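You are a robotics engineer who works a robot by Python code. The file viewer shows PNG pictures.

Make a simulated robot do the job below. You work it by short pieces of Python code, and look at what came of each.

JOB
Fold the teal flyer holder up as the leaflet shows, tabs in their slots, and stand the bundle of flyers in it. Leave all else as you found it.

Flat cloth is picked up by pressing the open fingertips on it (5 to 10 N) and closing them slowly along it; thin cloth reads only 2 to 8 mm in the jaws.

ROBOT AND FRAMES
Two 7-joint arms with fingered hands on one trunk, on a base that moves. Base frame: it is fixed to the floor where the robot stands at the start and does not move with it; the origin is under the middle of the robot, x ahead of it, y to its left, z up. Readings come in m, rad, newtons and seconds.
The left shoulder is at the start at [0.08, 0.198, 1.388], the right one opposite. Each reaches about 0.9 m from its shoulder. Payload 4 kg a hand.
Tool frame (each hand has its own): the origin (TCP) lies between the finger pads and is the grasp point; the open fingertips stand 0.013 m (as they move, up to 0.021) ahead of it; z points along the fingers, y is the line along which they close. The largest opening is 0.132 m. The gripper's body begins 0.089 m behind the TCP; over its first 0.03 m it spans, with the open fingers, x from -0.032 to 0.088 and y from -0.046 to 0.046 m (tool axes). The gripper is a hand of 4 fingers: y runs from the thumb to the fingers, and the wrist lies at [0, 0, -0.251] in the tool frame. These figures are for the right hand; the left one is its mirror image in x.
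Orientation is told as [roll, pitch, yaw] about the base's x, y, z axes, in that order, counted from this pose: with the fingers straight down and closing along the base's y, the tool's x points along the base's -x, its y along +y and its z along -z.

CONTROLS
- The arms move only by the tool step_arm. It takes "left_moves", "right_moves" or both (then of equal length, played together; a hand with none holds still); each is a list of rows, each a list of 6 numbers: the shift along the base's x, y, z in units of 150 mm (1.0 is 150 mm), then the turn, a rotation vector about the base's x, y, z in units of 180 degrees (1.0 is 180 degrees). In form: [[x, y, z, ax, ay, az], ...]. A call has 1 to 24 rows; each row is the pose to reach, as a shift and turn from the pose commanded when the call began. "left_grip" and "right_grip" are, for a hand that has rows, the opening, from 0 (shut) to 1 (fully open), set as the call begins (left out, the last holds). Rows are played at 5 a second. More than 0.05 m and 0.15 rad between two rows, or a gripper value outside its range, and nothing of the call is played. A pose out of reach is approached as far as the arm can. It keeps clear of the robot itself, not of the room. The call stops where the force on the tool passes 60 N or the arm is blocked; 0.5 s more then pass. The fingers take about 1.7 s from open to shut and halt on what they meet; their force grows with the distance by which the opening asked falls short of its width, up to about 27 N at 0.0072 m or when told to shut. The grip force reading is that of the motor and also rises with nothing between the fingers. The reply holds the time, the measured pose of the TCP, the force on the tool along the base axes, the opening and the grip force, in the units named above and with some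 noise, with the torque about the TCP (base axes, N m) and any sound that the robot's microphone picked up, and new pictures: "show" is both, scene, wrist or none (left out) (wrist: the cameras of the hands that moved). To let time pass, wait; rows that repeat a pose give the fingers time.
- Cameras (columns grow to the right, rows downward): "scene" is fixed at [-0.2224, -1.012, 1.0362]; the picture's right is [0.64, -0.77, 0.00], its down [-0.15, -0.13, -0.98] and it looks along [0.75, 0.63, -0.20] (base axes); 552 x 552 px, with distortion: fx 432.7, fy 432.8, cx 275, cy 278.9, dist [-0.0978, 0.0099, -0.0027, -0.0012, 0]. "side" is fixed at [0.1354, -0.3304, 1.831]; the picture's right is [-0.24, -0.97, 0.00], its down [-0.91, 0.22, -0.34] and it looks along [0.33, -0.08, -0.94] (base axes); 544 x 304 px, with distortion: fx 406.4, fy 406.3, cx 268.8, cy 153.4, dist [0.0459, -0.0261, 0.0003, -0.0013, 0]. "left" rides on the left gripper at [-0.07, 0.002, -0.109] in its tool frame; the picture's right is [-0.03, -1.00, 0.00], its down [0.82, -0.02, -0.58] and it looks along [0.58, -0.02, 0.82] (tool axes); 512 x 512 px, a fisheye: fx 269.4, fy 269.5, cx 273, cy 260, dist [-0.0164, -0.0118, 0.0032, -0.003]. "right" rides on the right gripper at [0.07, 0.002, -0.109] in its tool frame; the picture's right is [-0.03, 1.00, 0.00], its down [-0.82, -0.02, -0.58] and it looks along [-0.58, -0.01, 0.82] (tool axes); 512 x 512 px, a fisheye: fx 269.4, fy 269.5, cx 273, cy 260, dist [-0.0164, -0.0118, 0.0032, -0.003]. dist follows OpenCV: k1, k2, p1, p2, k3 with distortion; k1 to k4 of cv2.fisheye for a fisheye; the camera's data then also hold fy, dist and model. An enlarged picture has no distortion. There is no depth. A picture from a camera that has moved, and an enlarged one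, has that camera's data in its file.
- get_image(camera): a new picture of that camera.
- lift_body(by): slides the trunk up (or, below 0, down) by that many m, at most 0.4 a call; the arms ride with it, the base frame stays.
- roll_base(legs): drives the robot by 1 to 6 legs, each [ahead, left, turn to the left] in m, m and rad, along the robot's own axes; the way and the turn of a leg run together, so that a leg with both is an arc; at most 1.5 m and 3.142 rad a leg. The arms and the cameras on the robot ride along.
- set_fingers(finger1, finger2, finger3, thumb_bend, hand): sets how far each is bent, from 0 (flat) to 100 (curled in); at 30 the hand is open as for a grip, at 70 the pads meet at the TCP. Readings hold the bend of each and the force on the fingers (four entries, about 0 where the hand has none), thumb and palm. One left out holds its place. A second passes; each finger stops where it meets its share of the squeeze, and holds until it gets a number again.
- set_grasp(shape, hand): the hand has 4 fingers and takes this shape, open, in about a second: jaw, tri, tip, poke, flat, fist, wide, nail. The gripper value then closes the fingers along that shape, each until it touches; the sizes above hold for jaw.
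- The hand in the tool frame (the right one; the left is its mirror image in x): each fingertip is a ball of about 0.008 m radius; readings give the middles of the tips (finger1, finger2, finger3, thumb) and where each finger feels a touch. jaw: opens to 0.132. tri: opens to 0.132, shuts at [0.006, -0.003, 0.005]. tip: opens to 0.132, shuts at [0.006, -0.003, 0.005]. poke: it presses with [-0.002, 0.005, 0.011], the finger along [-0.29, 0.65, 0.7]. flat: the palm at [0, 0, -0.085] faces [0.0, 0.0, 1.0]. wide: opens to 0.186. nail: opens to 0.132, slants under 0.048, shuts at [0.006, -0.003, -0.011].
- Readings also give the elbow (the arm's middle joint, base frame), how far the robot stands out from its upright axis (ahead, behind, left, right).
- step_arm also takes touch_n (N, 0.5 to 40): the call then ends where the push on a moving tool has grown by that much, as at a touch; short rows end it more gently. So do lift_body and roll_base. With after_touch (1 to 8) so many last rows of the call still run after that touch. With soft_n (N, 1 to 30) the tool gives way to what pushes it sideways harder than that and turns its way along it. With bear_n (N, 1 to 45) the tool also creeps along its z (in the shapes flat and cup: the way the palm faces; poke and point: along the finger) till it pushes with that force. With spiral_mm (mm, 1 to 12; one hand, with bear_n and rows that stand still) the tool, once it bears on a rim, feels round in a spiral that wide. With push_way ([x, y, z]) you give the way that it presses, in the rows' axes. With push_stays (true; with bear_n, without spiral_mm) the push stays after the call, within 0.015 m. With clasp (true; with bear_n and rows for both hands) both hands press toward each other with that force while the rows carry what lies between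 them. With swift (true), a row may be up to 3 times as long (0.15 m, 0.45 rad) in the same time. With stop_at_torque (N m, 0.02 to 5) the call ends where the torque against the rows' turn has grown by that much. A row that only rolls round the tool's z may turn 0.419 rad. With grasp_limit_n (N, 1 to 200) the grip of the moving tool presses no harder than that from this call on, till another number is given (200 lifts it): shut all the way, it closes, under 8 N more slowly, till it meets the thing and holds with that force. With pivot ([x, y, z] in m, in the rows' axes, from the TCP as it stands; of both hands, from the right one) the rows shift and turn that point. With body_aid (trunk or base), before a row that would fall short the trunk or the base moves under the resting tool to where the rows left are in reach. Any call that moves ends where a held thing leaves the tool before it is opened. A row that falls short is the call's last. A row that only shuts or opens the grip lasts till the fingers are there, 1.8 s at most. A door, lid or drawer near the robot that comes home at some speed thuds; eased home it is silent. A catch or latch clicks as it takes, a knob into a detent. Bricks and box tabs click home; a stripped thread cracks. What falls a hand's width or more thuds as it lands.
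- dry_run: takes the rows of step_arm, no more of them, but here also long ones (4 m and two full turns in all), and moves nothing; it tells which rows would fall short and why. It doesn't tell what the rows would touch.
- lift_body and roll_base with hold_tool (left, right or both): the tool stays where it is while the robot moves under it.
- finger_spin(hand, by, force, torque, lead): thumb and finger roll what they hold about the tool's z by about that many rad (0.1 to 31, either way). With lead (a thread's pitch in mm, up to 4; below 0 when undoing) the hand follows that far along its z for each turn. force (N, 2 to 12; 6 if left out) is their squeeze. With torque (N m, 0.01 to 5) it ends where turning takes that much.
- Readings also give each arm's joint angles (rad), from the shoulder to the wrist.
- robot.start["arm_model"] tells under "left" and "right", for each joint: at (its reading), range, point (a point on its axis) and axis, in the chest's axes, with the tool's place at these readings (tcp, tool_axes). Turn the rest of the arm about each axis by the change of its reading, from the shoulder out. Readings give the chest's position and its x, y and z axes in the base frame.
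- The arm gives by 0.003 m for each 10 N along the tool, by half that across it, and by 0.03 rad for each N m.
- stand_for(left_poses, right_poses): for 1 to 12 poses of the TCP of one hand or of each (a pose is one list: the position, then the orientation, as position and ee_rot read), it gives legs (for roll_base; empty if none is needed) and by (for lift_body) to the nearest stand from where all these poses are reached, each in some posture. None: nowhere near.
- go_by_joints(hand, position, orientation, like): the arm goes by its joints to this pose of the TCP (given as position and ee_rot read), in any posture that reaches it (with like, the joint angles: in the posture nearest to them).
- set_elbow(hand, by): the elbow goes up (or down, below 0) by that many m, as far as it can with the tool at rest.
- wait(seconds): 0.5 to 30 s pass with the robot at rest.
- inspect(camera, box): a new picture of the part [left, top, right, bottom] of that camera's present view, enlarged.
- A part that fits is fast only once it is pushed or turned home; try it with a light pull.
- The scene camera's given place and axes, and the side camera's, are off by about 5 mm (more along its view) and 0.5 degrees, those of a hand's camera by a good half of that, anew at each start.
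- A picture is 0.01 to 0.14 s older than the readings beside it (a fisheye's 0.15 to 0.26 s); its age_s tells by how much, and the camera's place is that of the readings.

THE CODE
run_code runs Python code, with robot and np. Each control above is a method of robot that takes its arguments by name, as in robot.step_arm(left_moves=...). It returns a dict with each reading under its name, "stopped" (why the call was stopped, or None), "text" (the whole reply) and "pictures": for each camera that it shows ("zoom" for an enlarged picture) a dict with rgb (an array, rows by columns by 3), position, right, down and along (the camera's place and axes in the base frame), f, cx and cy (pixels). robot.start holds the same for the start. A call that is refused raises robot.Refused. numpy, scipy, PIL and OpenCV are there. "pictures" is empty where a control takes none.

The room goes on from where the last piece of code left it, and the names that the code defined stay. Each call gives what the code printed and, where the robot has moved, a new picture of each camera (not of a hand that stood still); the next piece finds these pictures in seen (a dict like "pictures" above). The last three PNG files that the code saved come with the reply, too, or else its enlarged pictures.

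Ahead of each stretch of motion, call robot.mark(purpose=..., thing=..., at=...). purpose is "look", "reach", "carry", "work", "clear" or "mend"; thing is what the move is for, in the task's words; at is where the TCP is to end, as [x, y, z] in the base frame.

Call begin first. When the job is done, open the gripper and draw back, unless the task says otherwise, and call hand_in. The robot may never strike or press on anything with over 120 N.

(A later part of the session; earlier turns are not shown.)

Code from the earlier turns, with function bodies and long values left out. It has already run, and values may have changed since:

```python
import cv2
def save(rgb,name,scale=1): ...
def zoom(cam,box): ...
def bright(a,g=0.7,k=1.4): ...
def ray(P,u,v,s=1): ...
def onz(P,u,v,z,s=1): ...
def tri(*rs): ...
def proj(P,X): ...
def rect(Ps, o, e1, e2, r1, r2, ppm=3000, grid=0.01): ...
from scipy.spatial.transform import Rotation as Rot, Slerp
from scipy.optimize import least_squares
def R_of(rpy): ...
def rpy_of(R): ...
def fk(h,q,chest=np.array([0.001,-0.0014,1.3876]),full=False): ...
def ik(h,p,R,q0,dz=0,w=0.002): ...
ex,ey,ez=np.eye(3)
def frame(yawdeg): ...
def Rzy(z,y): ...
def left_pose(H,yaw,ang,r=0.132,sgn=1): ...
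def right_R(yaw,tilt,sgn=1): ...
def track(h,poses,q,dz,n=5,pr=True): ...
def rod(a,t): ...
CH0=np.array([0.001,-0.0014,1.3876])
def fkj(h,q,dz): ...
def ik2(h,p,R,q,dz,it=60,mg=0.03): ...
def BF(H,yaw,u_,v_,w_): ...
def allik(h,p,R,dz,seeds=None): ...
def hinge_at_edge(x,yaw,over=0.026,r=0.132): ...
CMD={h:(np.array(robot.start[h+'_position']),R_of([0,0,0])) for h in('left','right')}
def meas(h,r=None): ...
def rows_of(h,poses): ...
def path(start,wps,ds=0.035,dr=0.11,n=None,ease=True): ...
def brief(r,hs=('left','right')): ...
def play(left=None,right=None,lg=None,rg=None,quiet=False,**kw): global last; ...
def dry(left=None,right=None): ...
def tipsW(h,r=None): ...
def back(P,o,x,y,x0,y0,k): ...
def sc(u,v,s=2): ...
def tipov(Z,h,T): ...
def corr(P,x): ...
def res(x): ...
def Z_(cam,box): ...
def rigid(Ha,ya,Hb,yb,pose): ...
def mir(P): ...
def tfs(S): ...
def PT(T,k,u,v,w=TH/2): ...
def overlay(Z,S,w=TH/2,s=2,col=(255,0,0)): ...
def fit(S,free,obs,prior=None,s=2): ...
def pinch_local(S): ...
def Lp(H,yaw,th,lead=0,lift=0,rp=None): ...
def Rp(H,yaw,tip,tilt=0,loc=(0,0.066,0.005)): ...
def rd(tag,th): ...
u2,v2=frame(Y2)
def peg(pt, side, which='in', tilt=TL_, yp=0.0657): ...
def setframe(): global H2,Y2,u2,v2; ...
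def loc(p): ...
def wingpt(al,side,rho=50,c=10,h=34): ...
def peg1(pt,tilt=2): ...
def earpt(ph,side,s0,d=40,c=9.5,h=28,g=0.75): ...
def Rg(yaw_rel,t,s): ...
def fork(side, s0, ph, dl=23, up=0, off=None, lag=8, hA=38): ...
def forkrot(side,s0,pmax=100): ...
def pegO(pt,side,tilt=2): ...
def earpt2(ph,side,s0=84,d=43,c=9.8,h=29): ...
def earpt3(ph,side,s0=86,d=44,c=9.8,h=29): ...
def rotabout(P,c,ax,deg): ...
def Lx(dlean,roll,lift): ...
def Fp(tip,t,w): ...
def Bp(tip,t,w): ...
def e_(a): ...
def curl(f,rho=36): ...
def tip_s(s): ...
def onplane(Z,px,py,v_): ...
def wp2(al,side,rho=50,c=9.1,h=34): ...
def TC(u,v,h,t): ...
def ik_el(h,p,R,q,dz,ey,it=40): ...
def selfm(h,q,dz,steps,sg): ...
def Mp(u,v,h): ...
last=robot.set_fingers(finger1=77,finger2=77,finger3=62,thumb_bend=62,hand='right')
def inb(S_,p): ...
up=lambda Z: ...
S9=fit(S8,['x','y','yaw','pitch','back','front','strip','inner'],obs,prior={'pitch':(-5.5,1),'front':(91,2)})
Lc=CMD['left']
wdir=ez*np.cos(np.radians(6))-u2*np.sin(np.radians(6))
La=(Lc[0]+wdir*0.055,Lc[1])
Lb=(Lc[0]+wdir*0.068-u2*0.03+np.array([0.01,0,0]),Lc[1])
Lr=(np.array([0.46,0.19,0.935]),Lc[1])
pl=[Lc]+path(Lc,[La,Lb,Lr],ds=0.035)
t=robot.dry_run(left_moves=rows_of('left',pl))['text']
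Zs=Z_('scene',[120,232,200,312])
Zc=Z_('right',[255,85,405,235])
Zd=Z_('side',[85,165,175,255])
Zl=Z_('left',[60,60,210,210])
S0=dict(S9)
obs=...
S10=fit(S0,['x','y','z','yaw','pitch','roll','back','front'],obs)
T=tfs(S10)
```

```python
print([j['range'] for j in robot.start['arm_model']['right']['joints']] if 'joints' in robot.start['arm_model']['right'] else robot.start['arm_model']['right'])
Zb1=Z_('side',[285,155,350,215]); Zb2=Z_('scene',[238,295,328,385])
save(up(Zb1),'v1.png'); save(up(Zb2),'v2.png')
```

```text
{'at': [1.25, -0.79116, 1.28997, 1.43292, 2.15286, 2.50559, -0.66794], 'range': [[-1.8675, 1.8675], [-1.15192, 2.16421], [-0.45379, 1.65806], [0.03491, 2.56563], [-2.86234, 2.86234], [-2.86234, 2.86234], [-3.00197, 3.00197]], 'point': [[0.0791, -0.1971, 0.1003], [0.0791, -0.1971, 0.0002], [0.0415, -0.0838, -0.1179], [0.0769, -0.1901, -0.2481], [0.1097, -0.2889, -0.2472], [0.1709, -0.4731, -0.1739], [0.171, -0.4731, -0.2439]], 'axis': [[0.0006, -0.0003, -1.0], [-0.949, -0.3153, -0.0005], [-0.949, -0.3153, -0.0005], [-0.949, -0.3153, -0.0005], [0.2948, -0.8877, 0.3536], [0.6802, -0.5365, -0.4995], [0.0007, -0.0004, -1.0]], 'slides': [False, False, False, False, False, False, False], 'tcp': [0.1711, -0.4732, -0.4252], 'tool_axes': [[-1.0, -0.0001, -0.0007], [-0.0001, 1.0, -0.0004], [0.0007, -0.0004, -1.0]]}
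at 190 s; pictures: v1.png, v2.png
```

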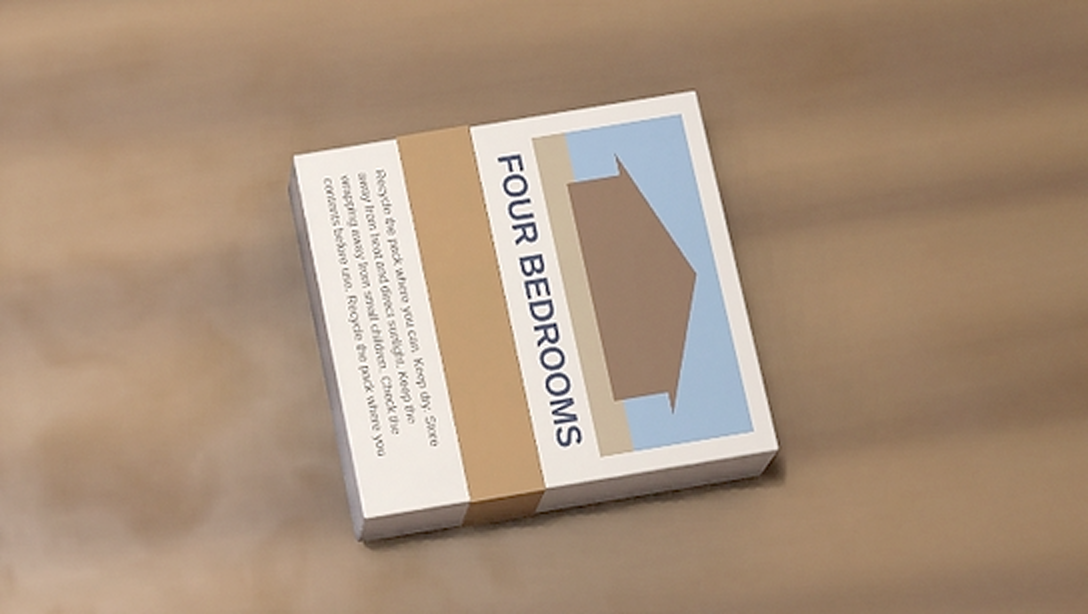

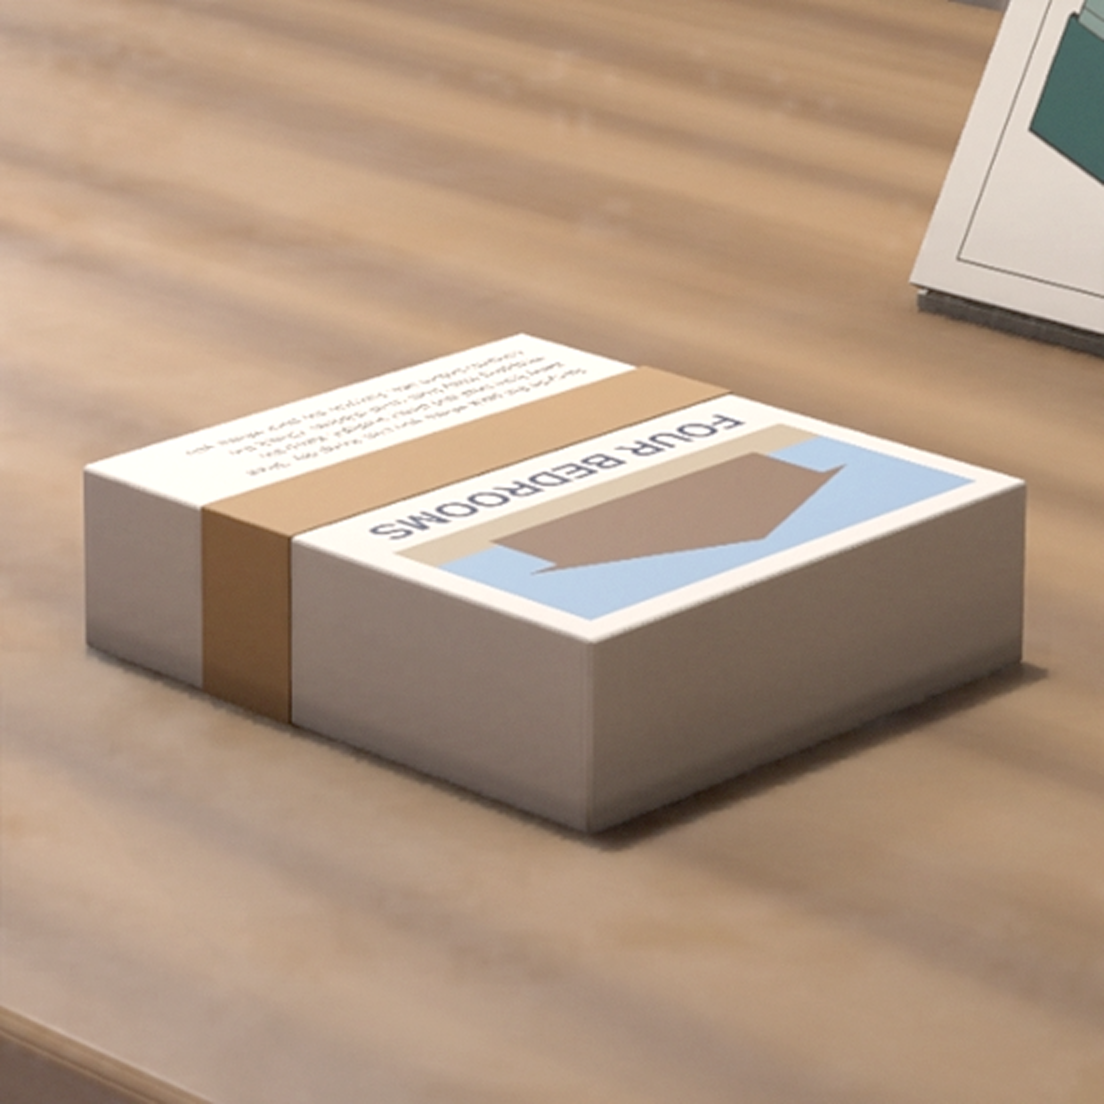

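View /workdir/runs/start0/v1.png

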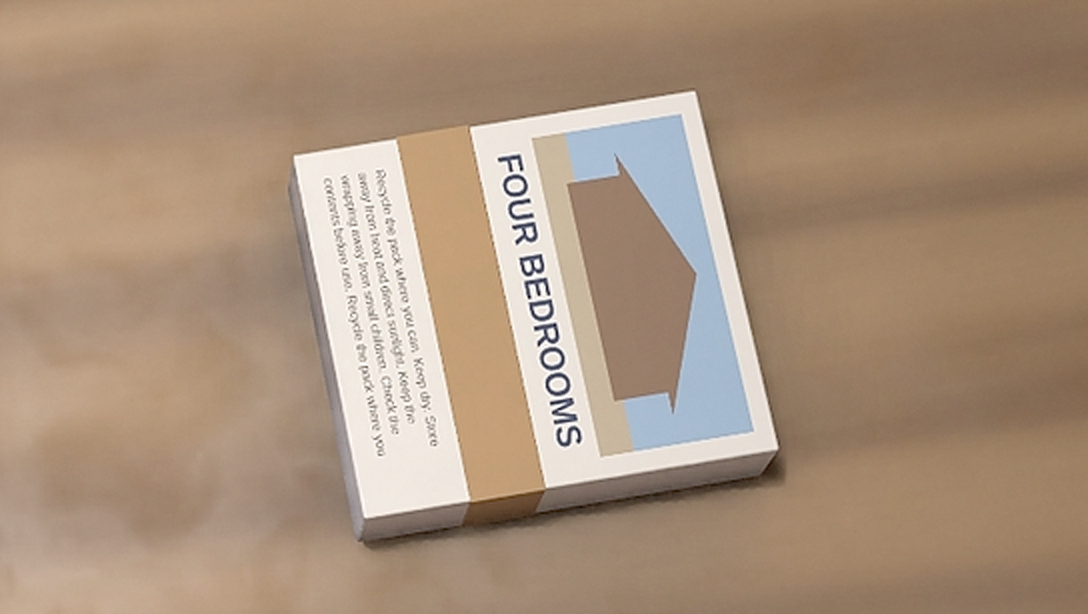

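View /workdir/runs/start0/v2.png

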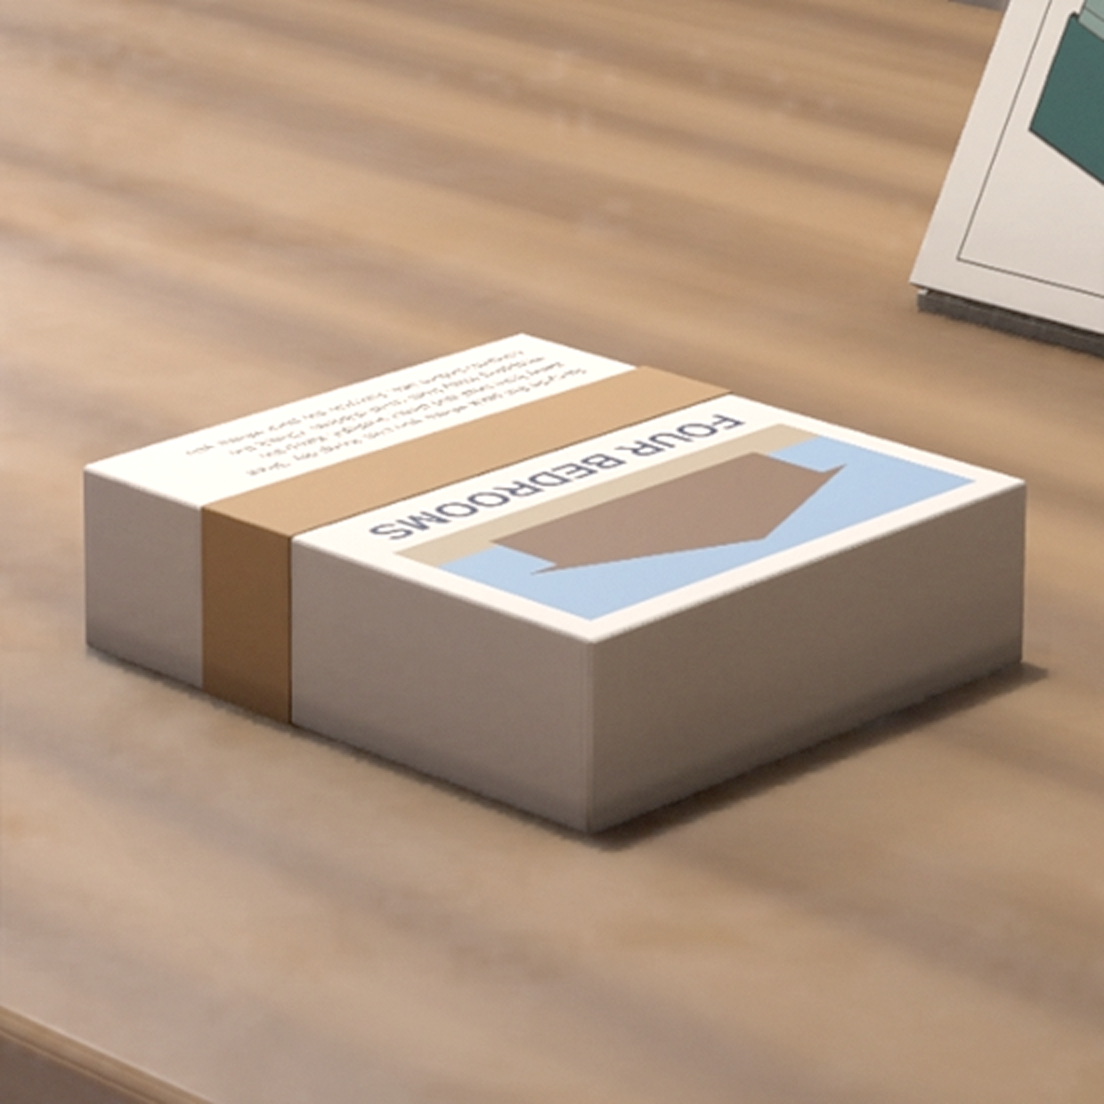

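```python
ZT=0.741
def bc(B,a,b,c):
    e1,e2=frame(B[2]); return np.array([B[0],B[1],ZT])+e1*a*B[3]/2+e2*b*B[4]/2+ez*c*B[5]
ob=[(Zb1,(-1,1,1),(293,155)),(Zb1,(1,1,1),(695,91)),(Zb1,(1,-1,1),(779,449)),(Zb1,(-1,-1,1),(364,518)),(Zb1,(-1,-1,0),(359,541)),(Zb1,(1,-1,0),(760,474)),
    (Zb2,(-1,-1,1),(85,467)),(Zb2,(-1,1,1),(523,333)),(Zb2,(1,1,1),(1026,481)),(Zb2,(1,-1,1),(594,641)),(Zb2,(-1,-1,0),(86,649)),(Zb2,(1,-1,0),(594,835)),(Zb2,(1,1,0),(1021,661))]
def fB(B,ob=ob):
    out=[]
    for Z,c,uv in ob:
        X=bc(B,*c); d=(X-Z['position'])@Z['along']; out+=list((proj(Z,X)[0]-sc(*uv))*d/Z['f']*1000)
    return out
so=least_squares(fB,[0.386,-0.52,-94,0.109,0.099,0.03],x_scale=[.001,.001,1,.001,.001,.001]); B=so.x; print(np.round(B,4),np.round(so.fun,1))
for Z in (Zb1,Zb2):
    o=[x for x in ob if x[0] is Z]; s_=least_squares(lambda B:fB(B,o),B,x_scale=[.001,.001,1,.001,.001,.001]); print(np.round(s_.x,4))
print(CH0,last['chest position'])
e1,e2=frame(B[2]); dz=last['chest position'][2]-CH0[2]
q0=np.array(last['right_joint angles']); print(fkj('right',q0,dz)[0],meas('right')[0])
def graspR(al,sg): 
    a=np.radians(al); return Rzy(-ez*np.cos(a)-e1*np.sin(a),sg*e2)
Rb0=np.c_[e1,e2,ez]   # top, width, face
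Hn=np.array([S10['x'],S10['y'],0.7421]); un,vn=frame(S10['yaw'])
Rb1=np.c_[ez,np.cross(un,ez),un]; print(np.linalg.det(Rb0),np.linalg.det(Rb1))
for sg in (1,-1):
    Rg_=graspR(30,sg); pg=bc(B,0,0,0)+e1*0.032+ez*0.022
    Rf=Rb1@Rb0.T@Rg_; pf=Hn+un*0.035+ez*0.088
    q=q0.copy()
    for p,R in path(meas('right'),[(np.array([0.44,-0.15,0.87]),meas('right')[1]),(pg+ez*0.05,Rg_),(pg,Rg_)],n=30): q,e,m=ik2('right',p,R,q,dz)
    print('sg',sg,'grasp',np.round(q,2),round(e,4),round(m,2),'cam side',np.round(Rg_[:,0],2))
    for d in (1,-1):
        qq=q.copy(); worst=0; mm=9
        Rm=Rf@rod(np.array([0,0,1.]),np.pi)
        sl=Slerp([0,1],Rot.from_matrix([Rg_,Rm]))
        for s in np.linspace(0,1,31):
            p=(pg+ez*0.15)*(1-s)+(pf+ez*0.07)*s; R=sl(s).as_matrix()@rod(np.array([0,0,1.]),d*np.pi*s)
            qq,e,m=ik2('right',p,R,qq,dz); worst=max(worst,e); mm=min(mm,m)
        qq,e,m=ik2('right',pf,Rf,qq,dz)
        print('   roll',d,np.round(qq,2),round(worst,4),round(mm,2),round(e,4))
```

```text
[  0.3858  -0.5214 -94.222    0.1095   0.0994   0.0303] [ 0.3 -0.1 -0.1 -0.5 -0.1 -0.7  0.6 -0.5 -0.3 -0.  -0.  -0.3 -0.4 -0.  -0.4  0.2  0.1  0.2 -0.4  0.1 -0.2  0.1 -0.6  1.   0.1  0.8]
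[  0.3859  -0.5215 -94.3449   0.1098   0.0998   0.0285]
[  0.3873  -0.5205 -93.9139   0.109    0.0998   0.0299]
[ 0.001  -0.0014  1.3876] [0.0023, 0.0009, 1.2972]
[ 0.4403 -0.0567  0.7546] [ 0.4398 -0.0547  0.7543]
1.0000000000000002 1.0
sg 1 grasp [ 1.02  0.97 -0.11  0.36  0.97 -2.03 -0.31] 0.0 0.32 cam side [0.06 0.86 0.5 ]
   roll 1 [ 0.12 -0.54  1.58  0.06  1.62 -1.67  2.97] 0.0891 0.03 0.0578
   roll -1 [ 0.1  -0.09  0.41  1.28  1.81 -2.18 -2.45] 0.0 0.03 0.0
sg -1 grasp [ 1.02  0.83 -0.36  1.08  1.37 -2.58 -2.97] 0.0374 0.03 cam side [-0.06 -0.86 -0.5 ]
   roll 1 [ 0.1  -0.16  0.57  1.16  1.79 -2.15  0.65] 0.1207 0.03 0.0
   roll -1 [-0.08  0.34 -0.17  2.42  2.55 -2.83 -2.97] 0.3433 0.03 0.3868
at 190 s; pictures: none, as the robot has not moved
```

```python
S=dict(S10); S.update(z=0.7421,pitch=0,roll=0); setframe()
Rc=meas('right'); CMD['right']=Rc
P1=rotabout((Rc[0]-ez*0.0025,Rc[1]),Rc[0],v2,-1)
robot.mark(purpose='carry',thing='flyer holder: set it down on the table',at=[float(x) for x in P1[0]])
r=play(right=path(Rc,[P1],n=2))
e1,e2=frame(B[2]); Rg_=graspR(30,1)
Rmid=Slerp([0,1],Rot.from_matrix([P1[1],Rg_]))(0.15).as_matrix()
Pa=(P1[0]+ez*0.006+u2*0.002,P1[1]); Pb=(P1[0]+ez*0.016+u2*0.004,P1[1]); Pc=(P1[0]+ez*0.058+u2*0.006,P1[1]); Pd=(P1[0]+ez*0.085+u2*0.07,Rmid)
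pr=[P1,Pa,Pb]+path(Pb,[Pc,Pd],ds=0.025)
t=robot.dry_run(right_moves=rows_of('right',pr))['text']; print(t)
if 'every row is in reach' in t and not r['stopped']:
    robot.mark(purpose='clear',thing='flyer holder front wall',at=[float(x) for x in Pd[0]])
    r=play(right=pr,rg=0.18)
    Zs=Z_('scene',[118,232,202,316])
```

```text
t 190.5 stopped: None
  right [ 0.4403 -0.0564  0.7525] rot [ 0.319 -0.01   0.067] F [-0.4, 0.5, 0.0] T [-0.02, 0.03, 0.03] w 0.0179 ff [16.9, 17.2, 17.2, 0.0, 16.9, 0.0] q [-0.17 -0.33  0.84  1.11  0.94 -1.92 -0.84]
  > right_touch: [[0.0181, 0.0103, 0.0008], [-0.0191, 0.0112, 0.0013], [-0.0192, 0.0014, 0.0023], [0.018, 0.0014, 0.0008]]
  > right joints allow a turn about the tool's z of: [4.014, -2.269]
  > stops so far: 2
every row is in reach
right fingertips at the last pose, as now bent (base frame): [[0.432, -0.108, 0.84], [0.467, -0.114, 0.837], [0.463, -0.133, 0.834], [0.428, -0.127, 0.838]]
t 193.2 stopped: None
  right [ 0.4471 -0.1255  0.8364] rot [ 0.344  0.092 -0.174] F [-0.1, -0.7, -0.8] T [-0.05, 0.01, -0.02] w 0.0226 ff [0.7, 0.9, 0.8, 0.1, 0.7, 0.0] q [ 0.04 -0.44  1.15  1.07  1.19 -2.28 -0.51]
  > right_touch: [[0.0176, 0.0108, 0.001], [-0.0186, 0.0123, 0.0017], [-0.0176, 0.0004, 0.0032], [0.0176, 0.0004, 0.0018]]
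  > right joints allow a turn about the tool's z of: [3.665, -2.793]
  > stops so far: 2
at 193 s; pictures: scene, right, side, 373_zoom.png
```

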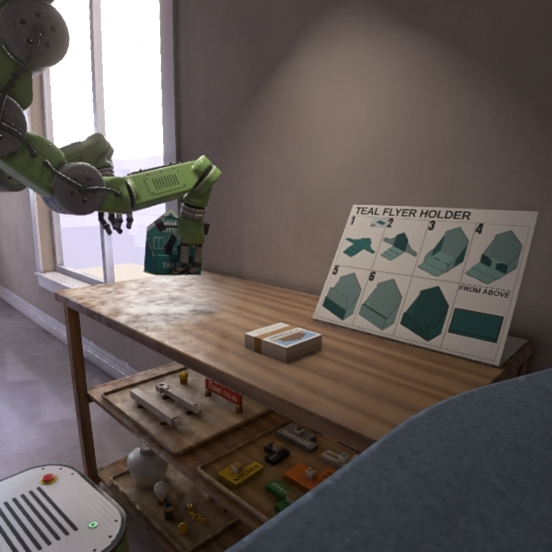

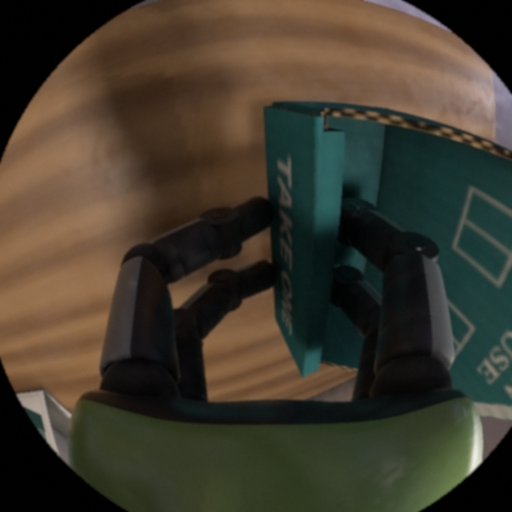

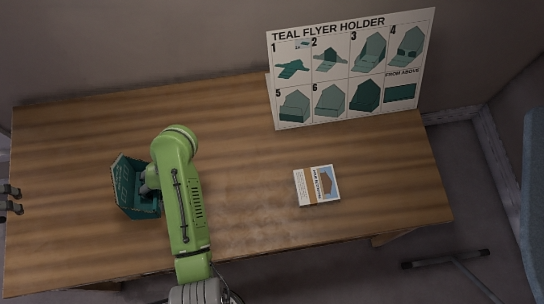

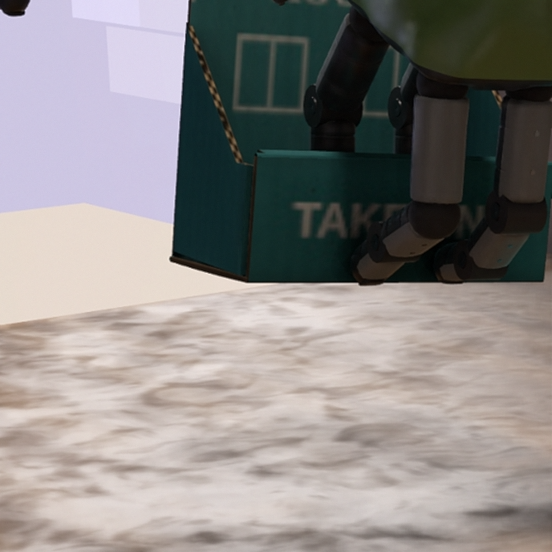

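```python
print(last['right_bend'],last['right_fingertips'],last['right_finger forces'])
Zs=Z_('scene',[135,205,210,280]); Zc=Z_('right',[255,85,405,235]); Zd=Z_('side',[100,140,190,230]); Zl=Z_('left',[40,70,190,220])
save(np.hstack([up(Zs)[:1024],up(Zc)]),'v1.png'); save(up(Zd),'v2.png'); save(up(Zl),'v3.png')
```

```text
[65.0, 64.0, 72.0, 66.0] [[0.0176, 0.0171, 0.0021], [-0.0175, 0.0181, 0.0031], [-0.018, -0.0073, -0.0002], [0.0182, -0.0065, -0.0006]] [0.7, 0.9, 0.8, 0.1, 0.7, 0.0]
at 193 s; pictures: v2.png, v3.png
```

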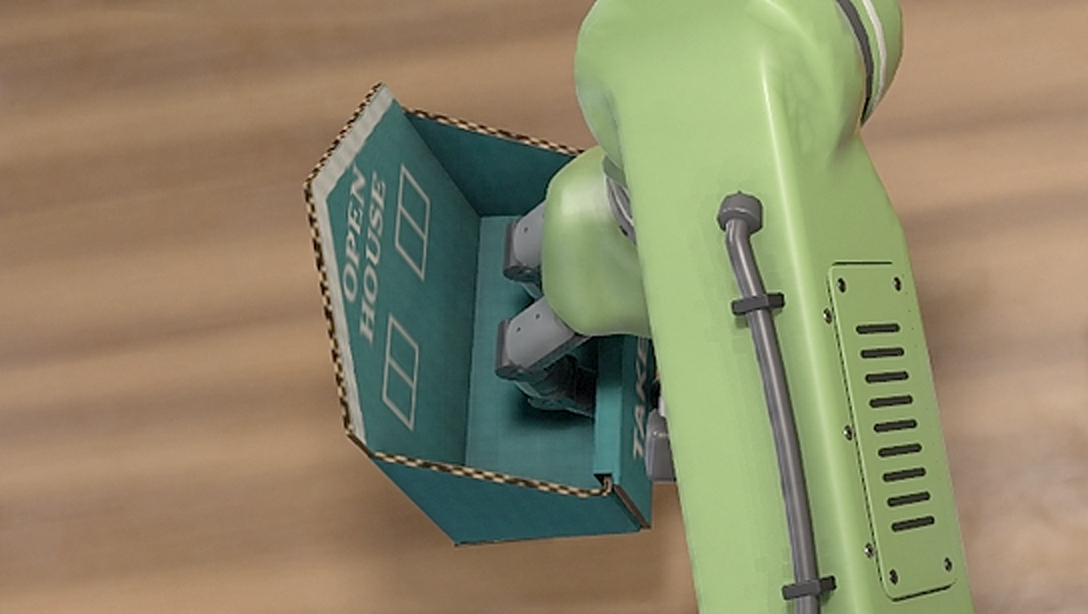

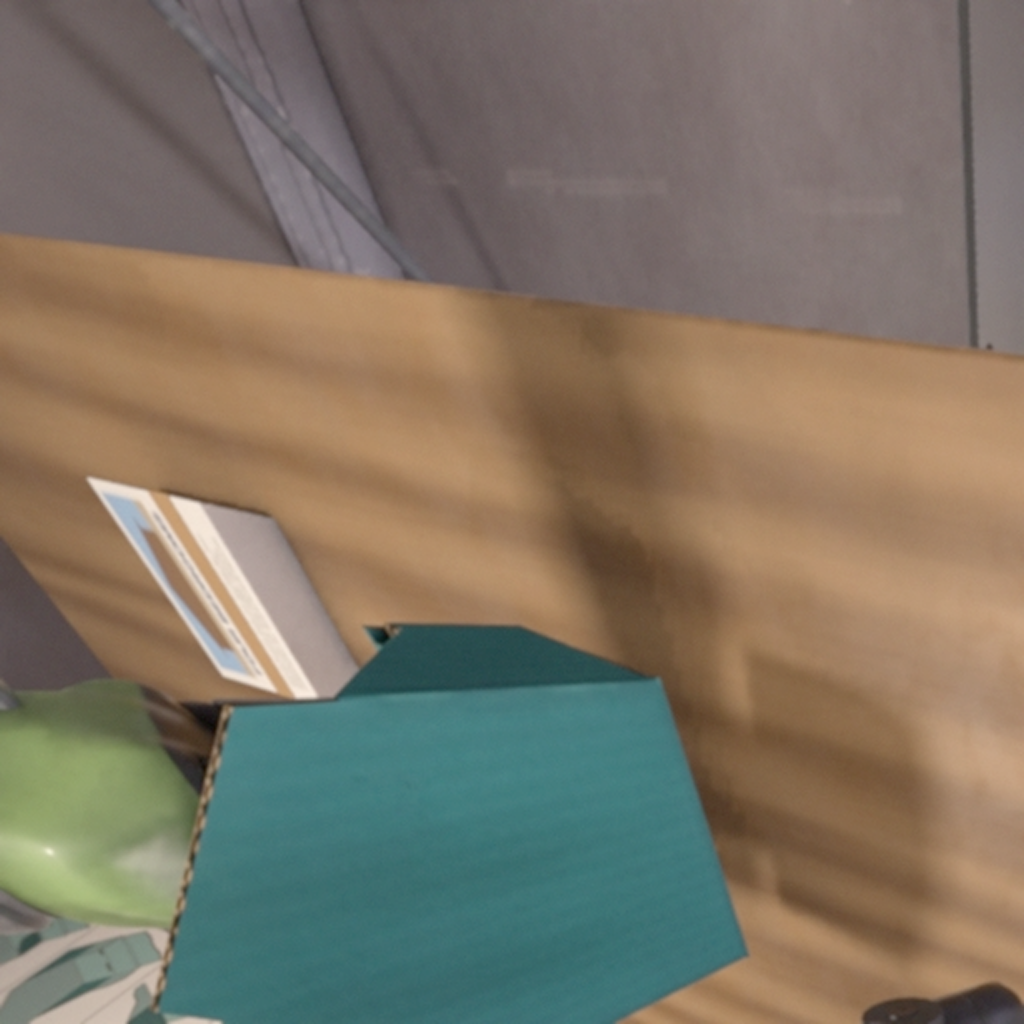

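View /workdir/runs/start0/v1.png

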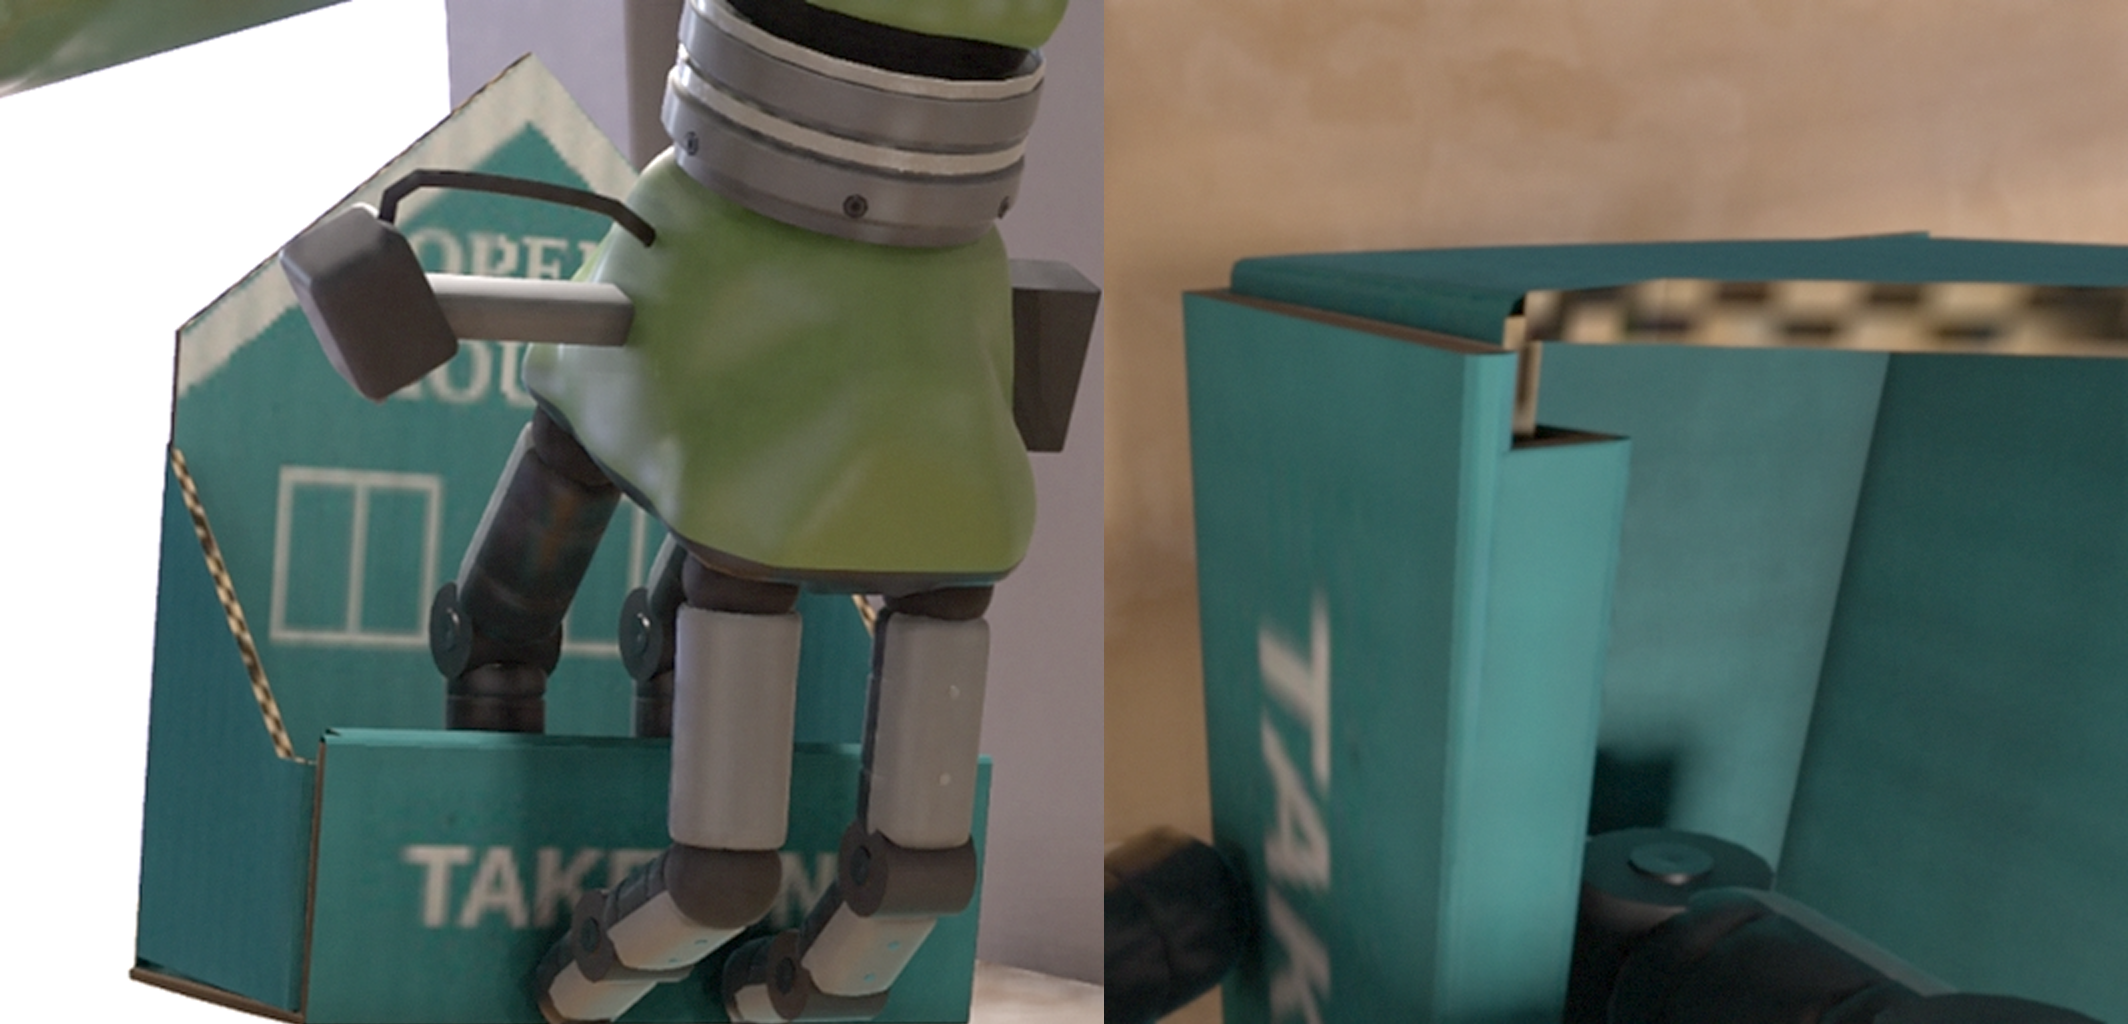

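```python
Pn=meas('right'); Q=Pn[1]@Rc[1].T
R10,t10=tfs(S10)['base']; Rn_=Q@R10; tn=Pn[0]+Q@(t10-Rc[0]); ypr=Rot.from_matrix(Rn_).as_euler('ZYX',degrees=True)
S0=dict(S10); S0.update(x=tn[0],y=tn[1],z=tn[2],yaw=ypr[0],pitch=ypr[1],roll=ypr[2]); print({k:round(float(S0[k]),4) for k in ['x','y','z','yaw','pitch','roll']})
obs=[(Zs,'back',(-168.8,0,1.1),(531,53)),(Zs,'back',(-114,-63.8,-1.1),(176,331)),(Zs,'base',(-1,-65.3,-1.1),(130,978)),(Zs,'front',(118.4,-65.3,-1.1),(327,739)),(Zs,'front',(118.4,65.3,-1.1),(990,762)),
 (Zd,'back',(-168.8,0,-1.1),(304,182)),(Zd,'back',(-114,63.8,-1.1),(379,84)),(Zd,'back',(-114,-63.8,-1.1),(345,432)),(Zd,'base',(-1,-65.3,-1.1),(455,545)),(Zd,'front',(70,-65.3,-1.1),(652,527)),
 (Zl,'back',(-114,-63.8,-1.1),(232,708)),(Zl,'base',(-1,-65.3,-1.1),(660,678)),(Zl,'base',(-1,65.3,-1.1),(747,955)),(Zl,'back',(-168.8,0,-1.1),(162,1013)),
 (Zc,'strip',(125,-61.2,-1.1),(516,437)),(Zc,'front',(70,-65.3,-1.1),(79,292)),(Zc,'front',(118.4,-65.3,-1.1),(359,355)),
 (Zd,'sR',(-45,-121,0),(583,491)),(Zd,'sR',(-45,-129,0),(606,494)),(Zc,'sR',(-45,-121,-1.1),(560,279))]
S11=fit(S0,['x','y','z','yaw','pitch','roll','back','front','sR'],obs)
print(np.array([inb(S11,p) for p in tipsW('right')]).tolist())
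save(overlay(Zd,S11),'v2.png'); save(overlay(Zs,S11),'v3.png')
```

```text
{'x': 0.4577, 'y': -0.0564, 'z': 0.829, 'yaw': -98.9199, 'pitch': 1.4025, 'roll': -5.4368}
{'x': 0.4571, 'y': -0.0567, 'z': 0.8257, 'yaw': -99.6, 'pitch': -1.2, 'roll': -6.9, 'back': 91.1, 'front': 86.3, 'sR': 87.9} res mm [-0.3  0.9 -0.6  0.5 -0.5  0.  -0.3  0.6  1.3  0.2  0.5  0.8  0.7 -0.3  0.3  0.5  0.3  0.   0.9  0.6  0.4  0.1 -1.1 -0.6  0.1 -0.2 -0.6 -0.1  0.2  1.4  1.
  0.2  0.8  1.1  0.   1.2  0.1 -0.1  2.8  1.4]
[[52.9, -17.2, 13.1], [51.8, 17.9, 13.5], [76.7, 18.5, 7.5], [75.9, -17.7, 7.1]]
at 193 s; pictures: v2.png, v3.png
```

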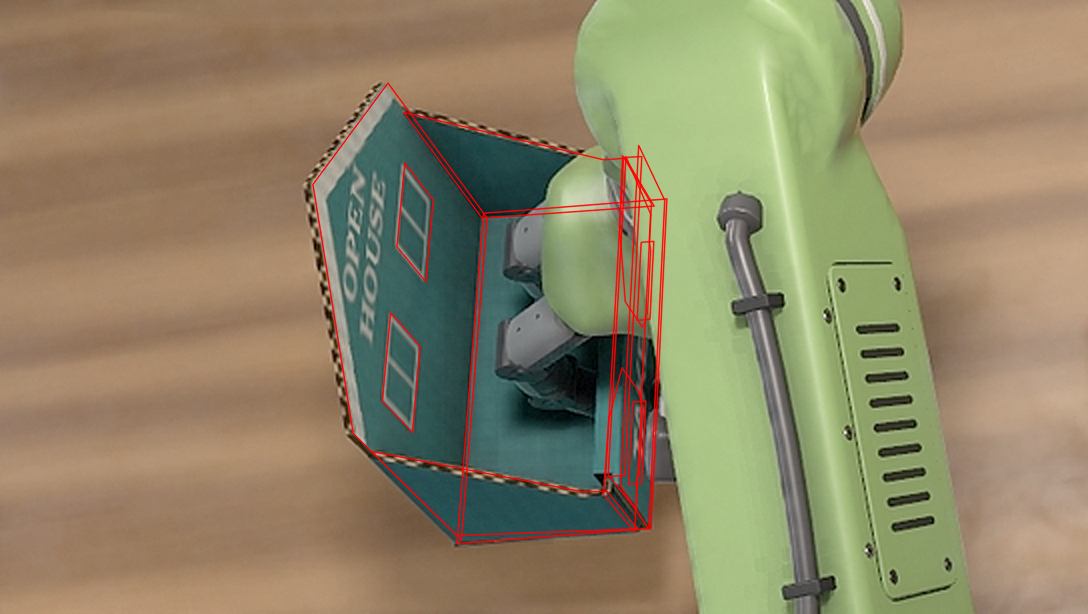

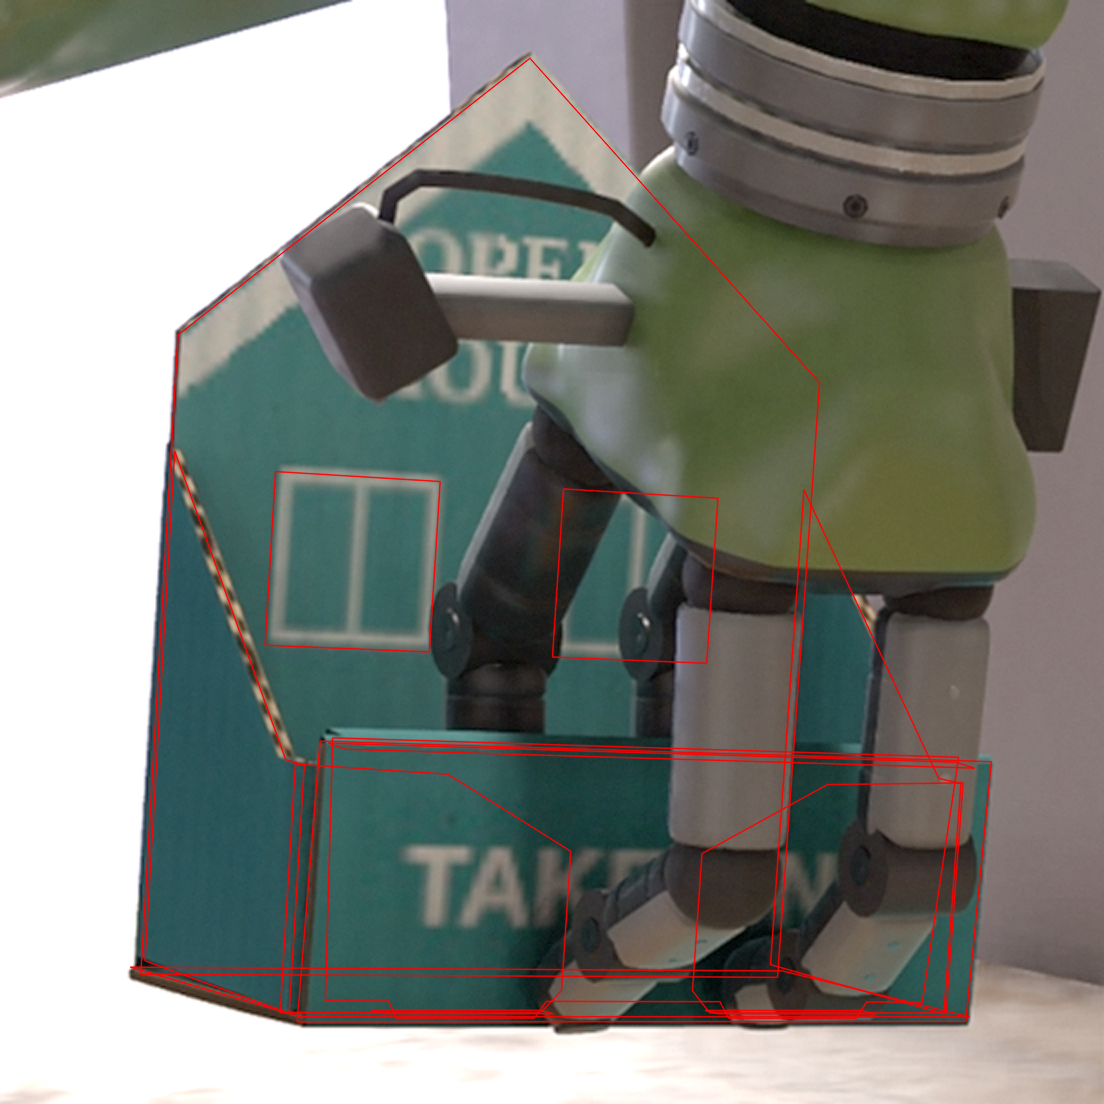

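```python
Ra,ta=tfs(S11)['base']
Sd=dict(S11); Sd.update(x=0.447,y=-0.052,z=0.7421+0.0005,yaw=-92,pitch=0,roll=0)
Rd,td=tfs(Sd)['base']; Q=Rd@Ra.T
Pdn=(td+Q@(Pn[0]-ta),Q@Pn[1]); print(Pdn[0],rpy_of(Pdn[1]))
CMD['right']=Pn
pr=path(Pn,[(Pdn[0]+ez*0.02,Pdn[1]),Pdn],ds=0.016,dr=0.06)
robot.mark(purpose='mend',thing='flyer holder: set it back on the table',at=[float(x) for x in Pdn[0]])
r=play(right=pr)
S=dict(Sd); S['z']=0.7421; setframe()
print([np.round(loc(p),1).tolist() for p in tipsW('right')],last['right_fingertips'])
Zs=Z_('scene',[135,240,215,320]); save(overlay(Zs,S),'v3.png')
```

```text
[ 0.445  -0.1217  0.752 ] [ 0.3651 -0.0286 -0.0395]
t 195.1 stopped: None
  right [ 0.4445 -0.1209  0.7518] rot [ 0.363 -0.025 -0.036] F [-0.8, -0.5, -0.2] T [-0.03, 0.03, 0.05] w 0.0225 ff [1.2, 1.0, 1.0, 0.0, 1.3, 0.0] q [ 0.04 -0.38  0.86  1.14  0.99 -1.94 -0.94]
  > right_touch: [[0.018, 0.0112, 0.0008], [-0.0188, 0.0108, 0.0013], [-0.0179, 0.001, 0.0022], [0.0179, 0.0014, 0.0007]]
  > right joints allow a turn about the tool's z of: [4.189, -2.094]
  > stops so far: 2
[[52.2, -17.8, 13.4], [50.9, 17.3, 13.7], [75.1, 17.6, 8.1], [75.0, -18.6, 8.1]] [[0.0176, 0.0171, 0.0021], [-0.0175, 0.0181, 0.0031], [-0.0177, -0.0065, -0.0003], [0.0185, -0.0061, -0.0011]]
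at 195 s; pictures: scene, right, side, v3.png
```

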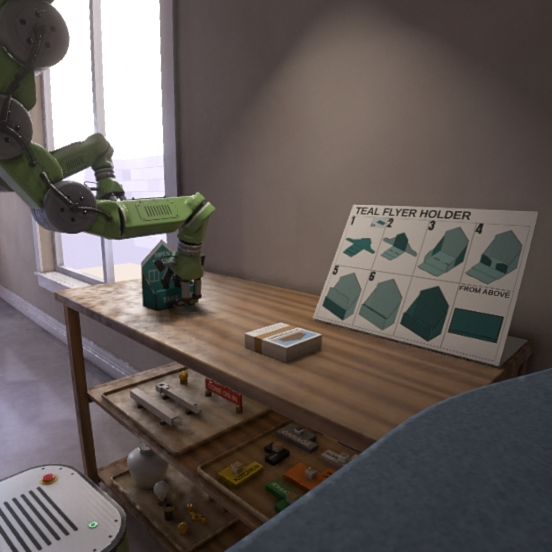

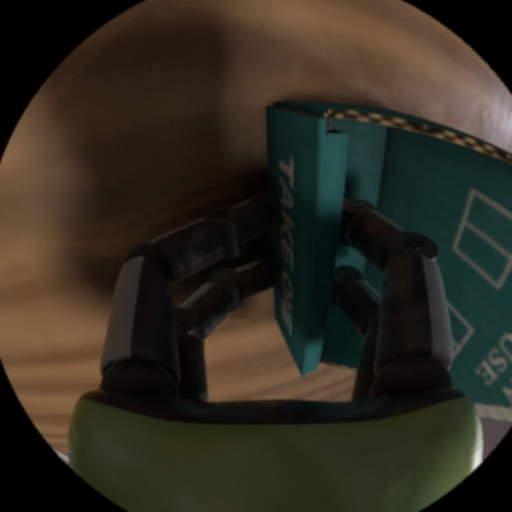

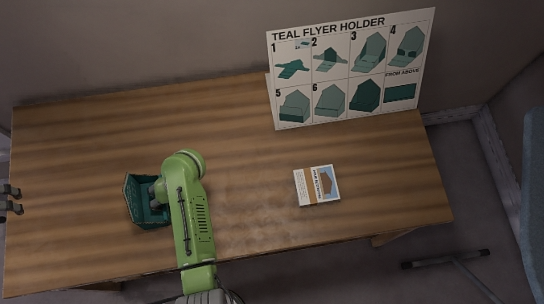

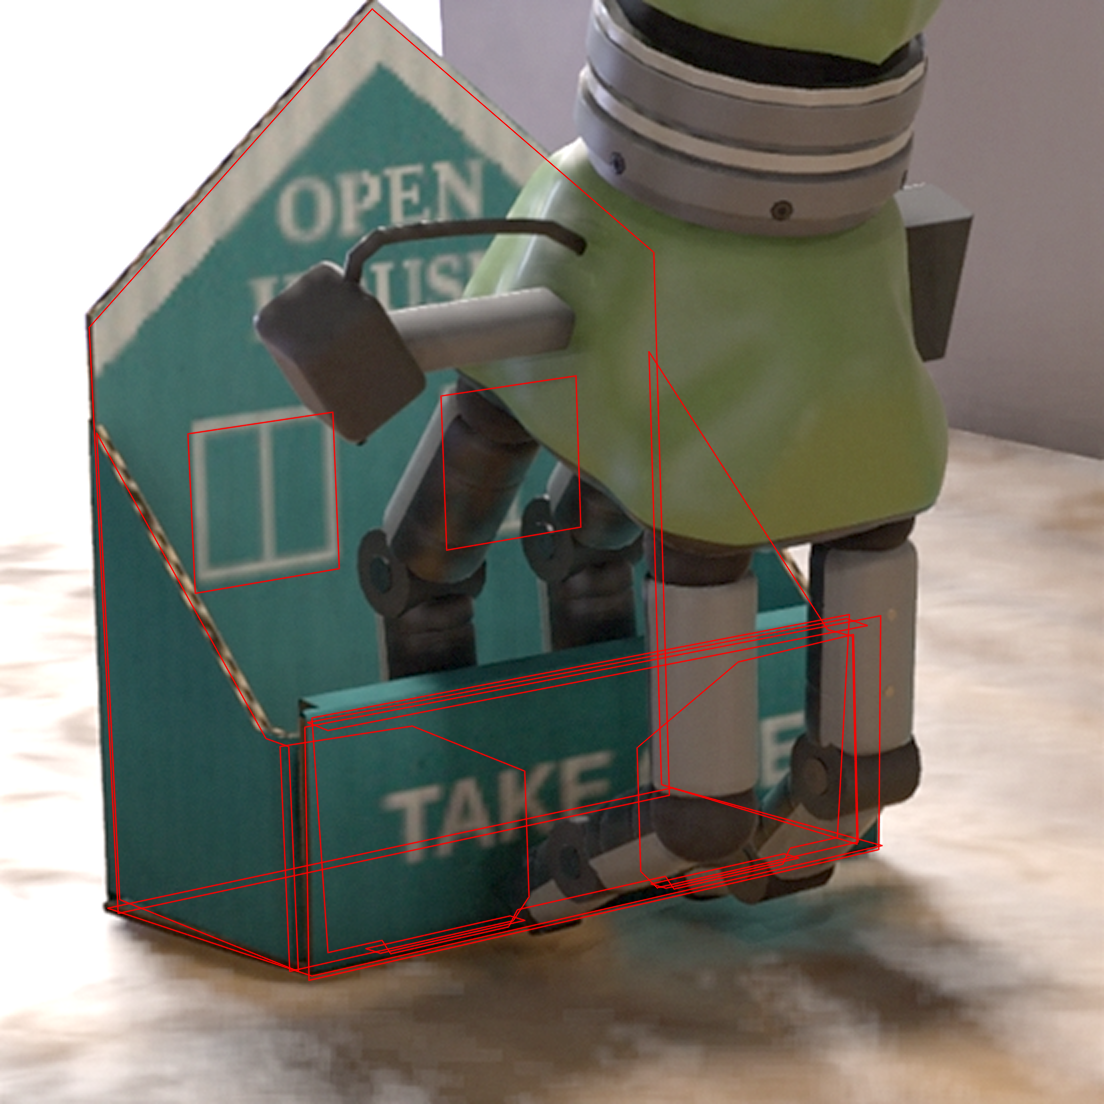

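```python
P1=CMD['right']
pr=[(P1[0]+ez*d/1000+u2*f/1000,P1[1]) for d,f in [(0,0),(4,0),(9,0),(14,1),(18,2)]]
robot.mark(purpose='clear',thing='flyer holder front wall',at=[float(x) for x in pr[-1][0]])
r=play(right=pr,rg=0.38)
print([np.round(loc(p),1).tolist() for p in tipsW('right')],last['right_fingertips'],last['right_bend'])
Zs=Z_('scene',[135,240,215,320]); save(overlay(Zs,S),'v3.png')
```

```text
t 197.2 stopped: None
  right [ 0.4449 -0.1225  0.7709] rot [ 0.362 -0.027 -0.035] F [0.4, 0.7, -0.2] T [0.02, 0.03, 0.01] w 0.0462 ff [0.0, 0.0, 0.1, 0.0, 0.0, 0.1] q [ 0.04 -0.41  0.91  1.16  1.02 -2.   -0.89]
  > right joints allow a turn about the tool's z of: [4.189, -2.269]
  > stops so far: 2
[[40.5, -18.1, 33.6], [40.4, 18.7, 35.1], [97.0, 19.4, 13.3], [99.0, -18.7, 11.9]] [[0.0183, 0.0299, 0.0057], [-0.0185, 0.0302, 0.0052], [-0.0186, -0.0304, 0.0056], [0.0195, -0.0324, 0.0052]] [57.0, 57.0, 57.0, 55.0]
at 197 s; pictures: scene, right, side, v3.png
```

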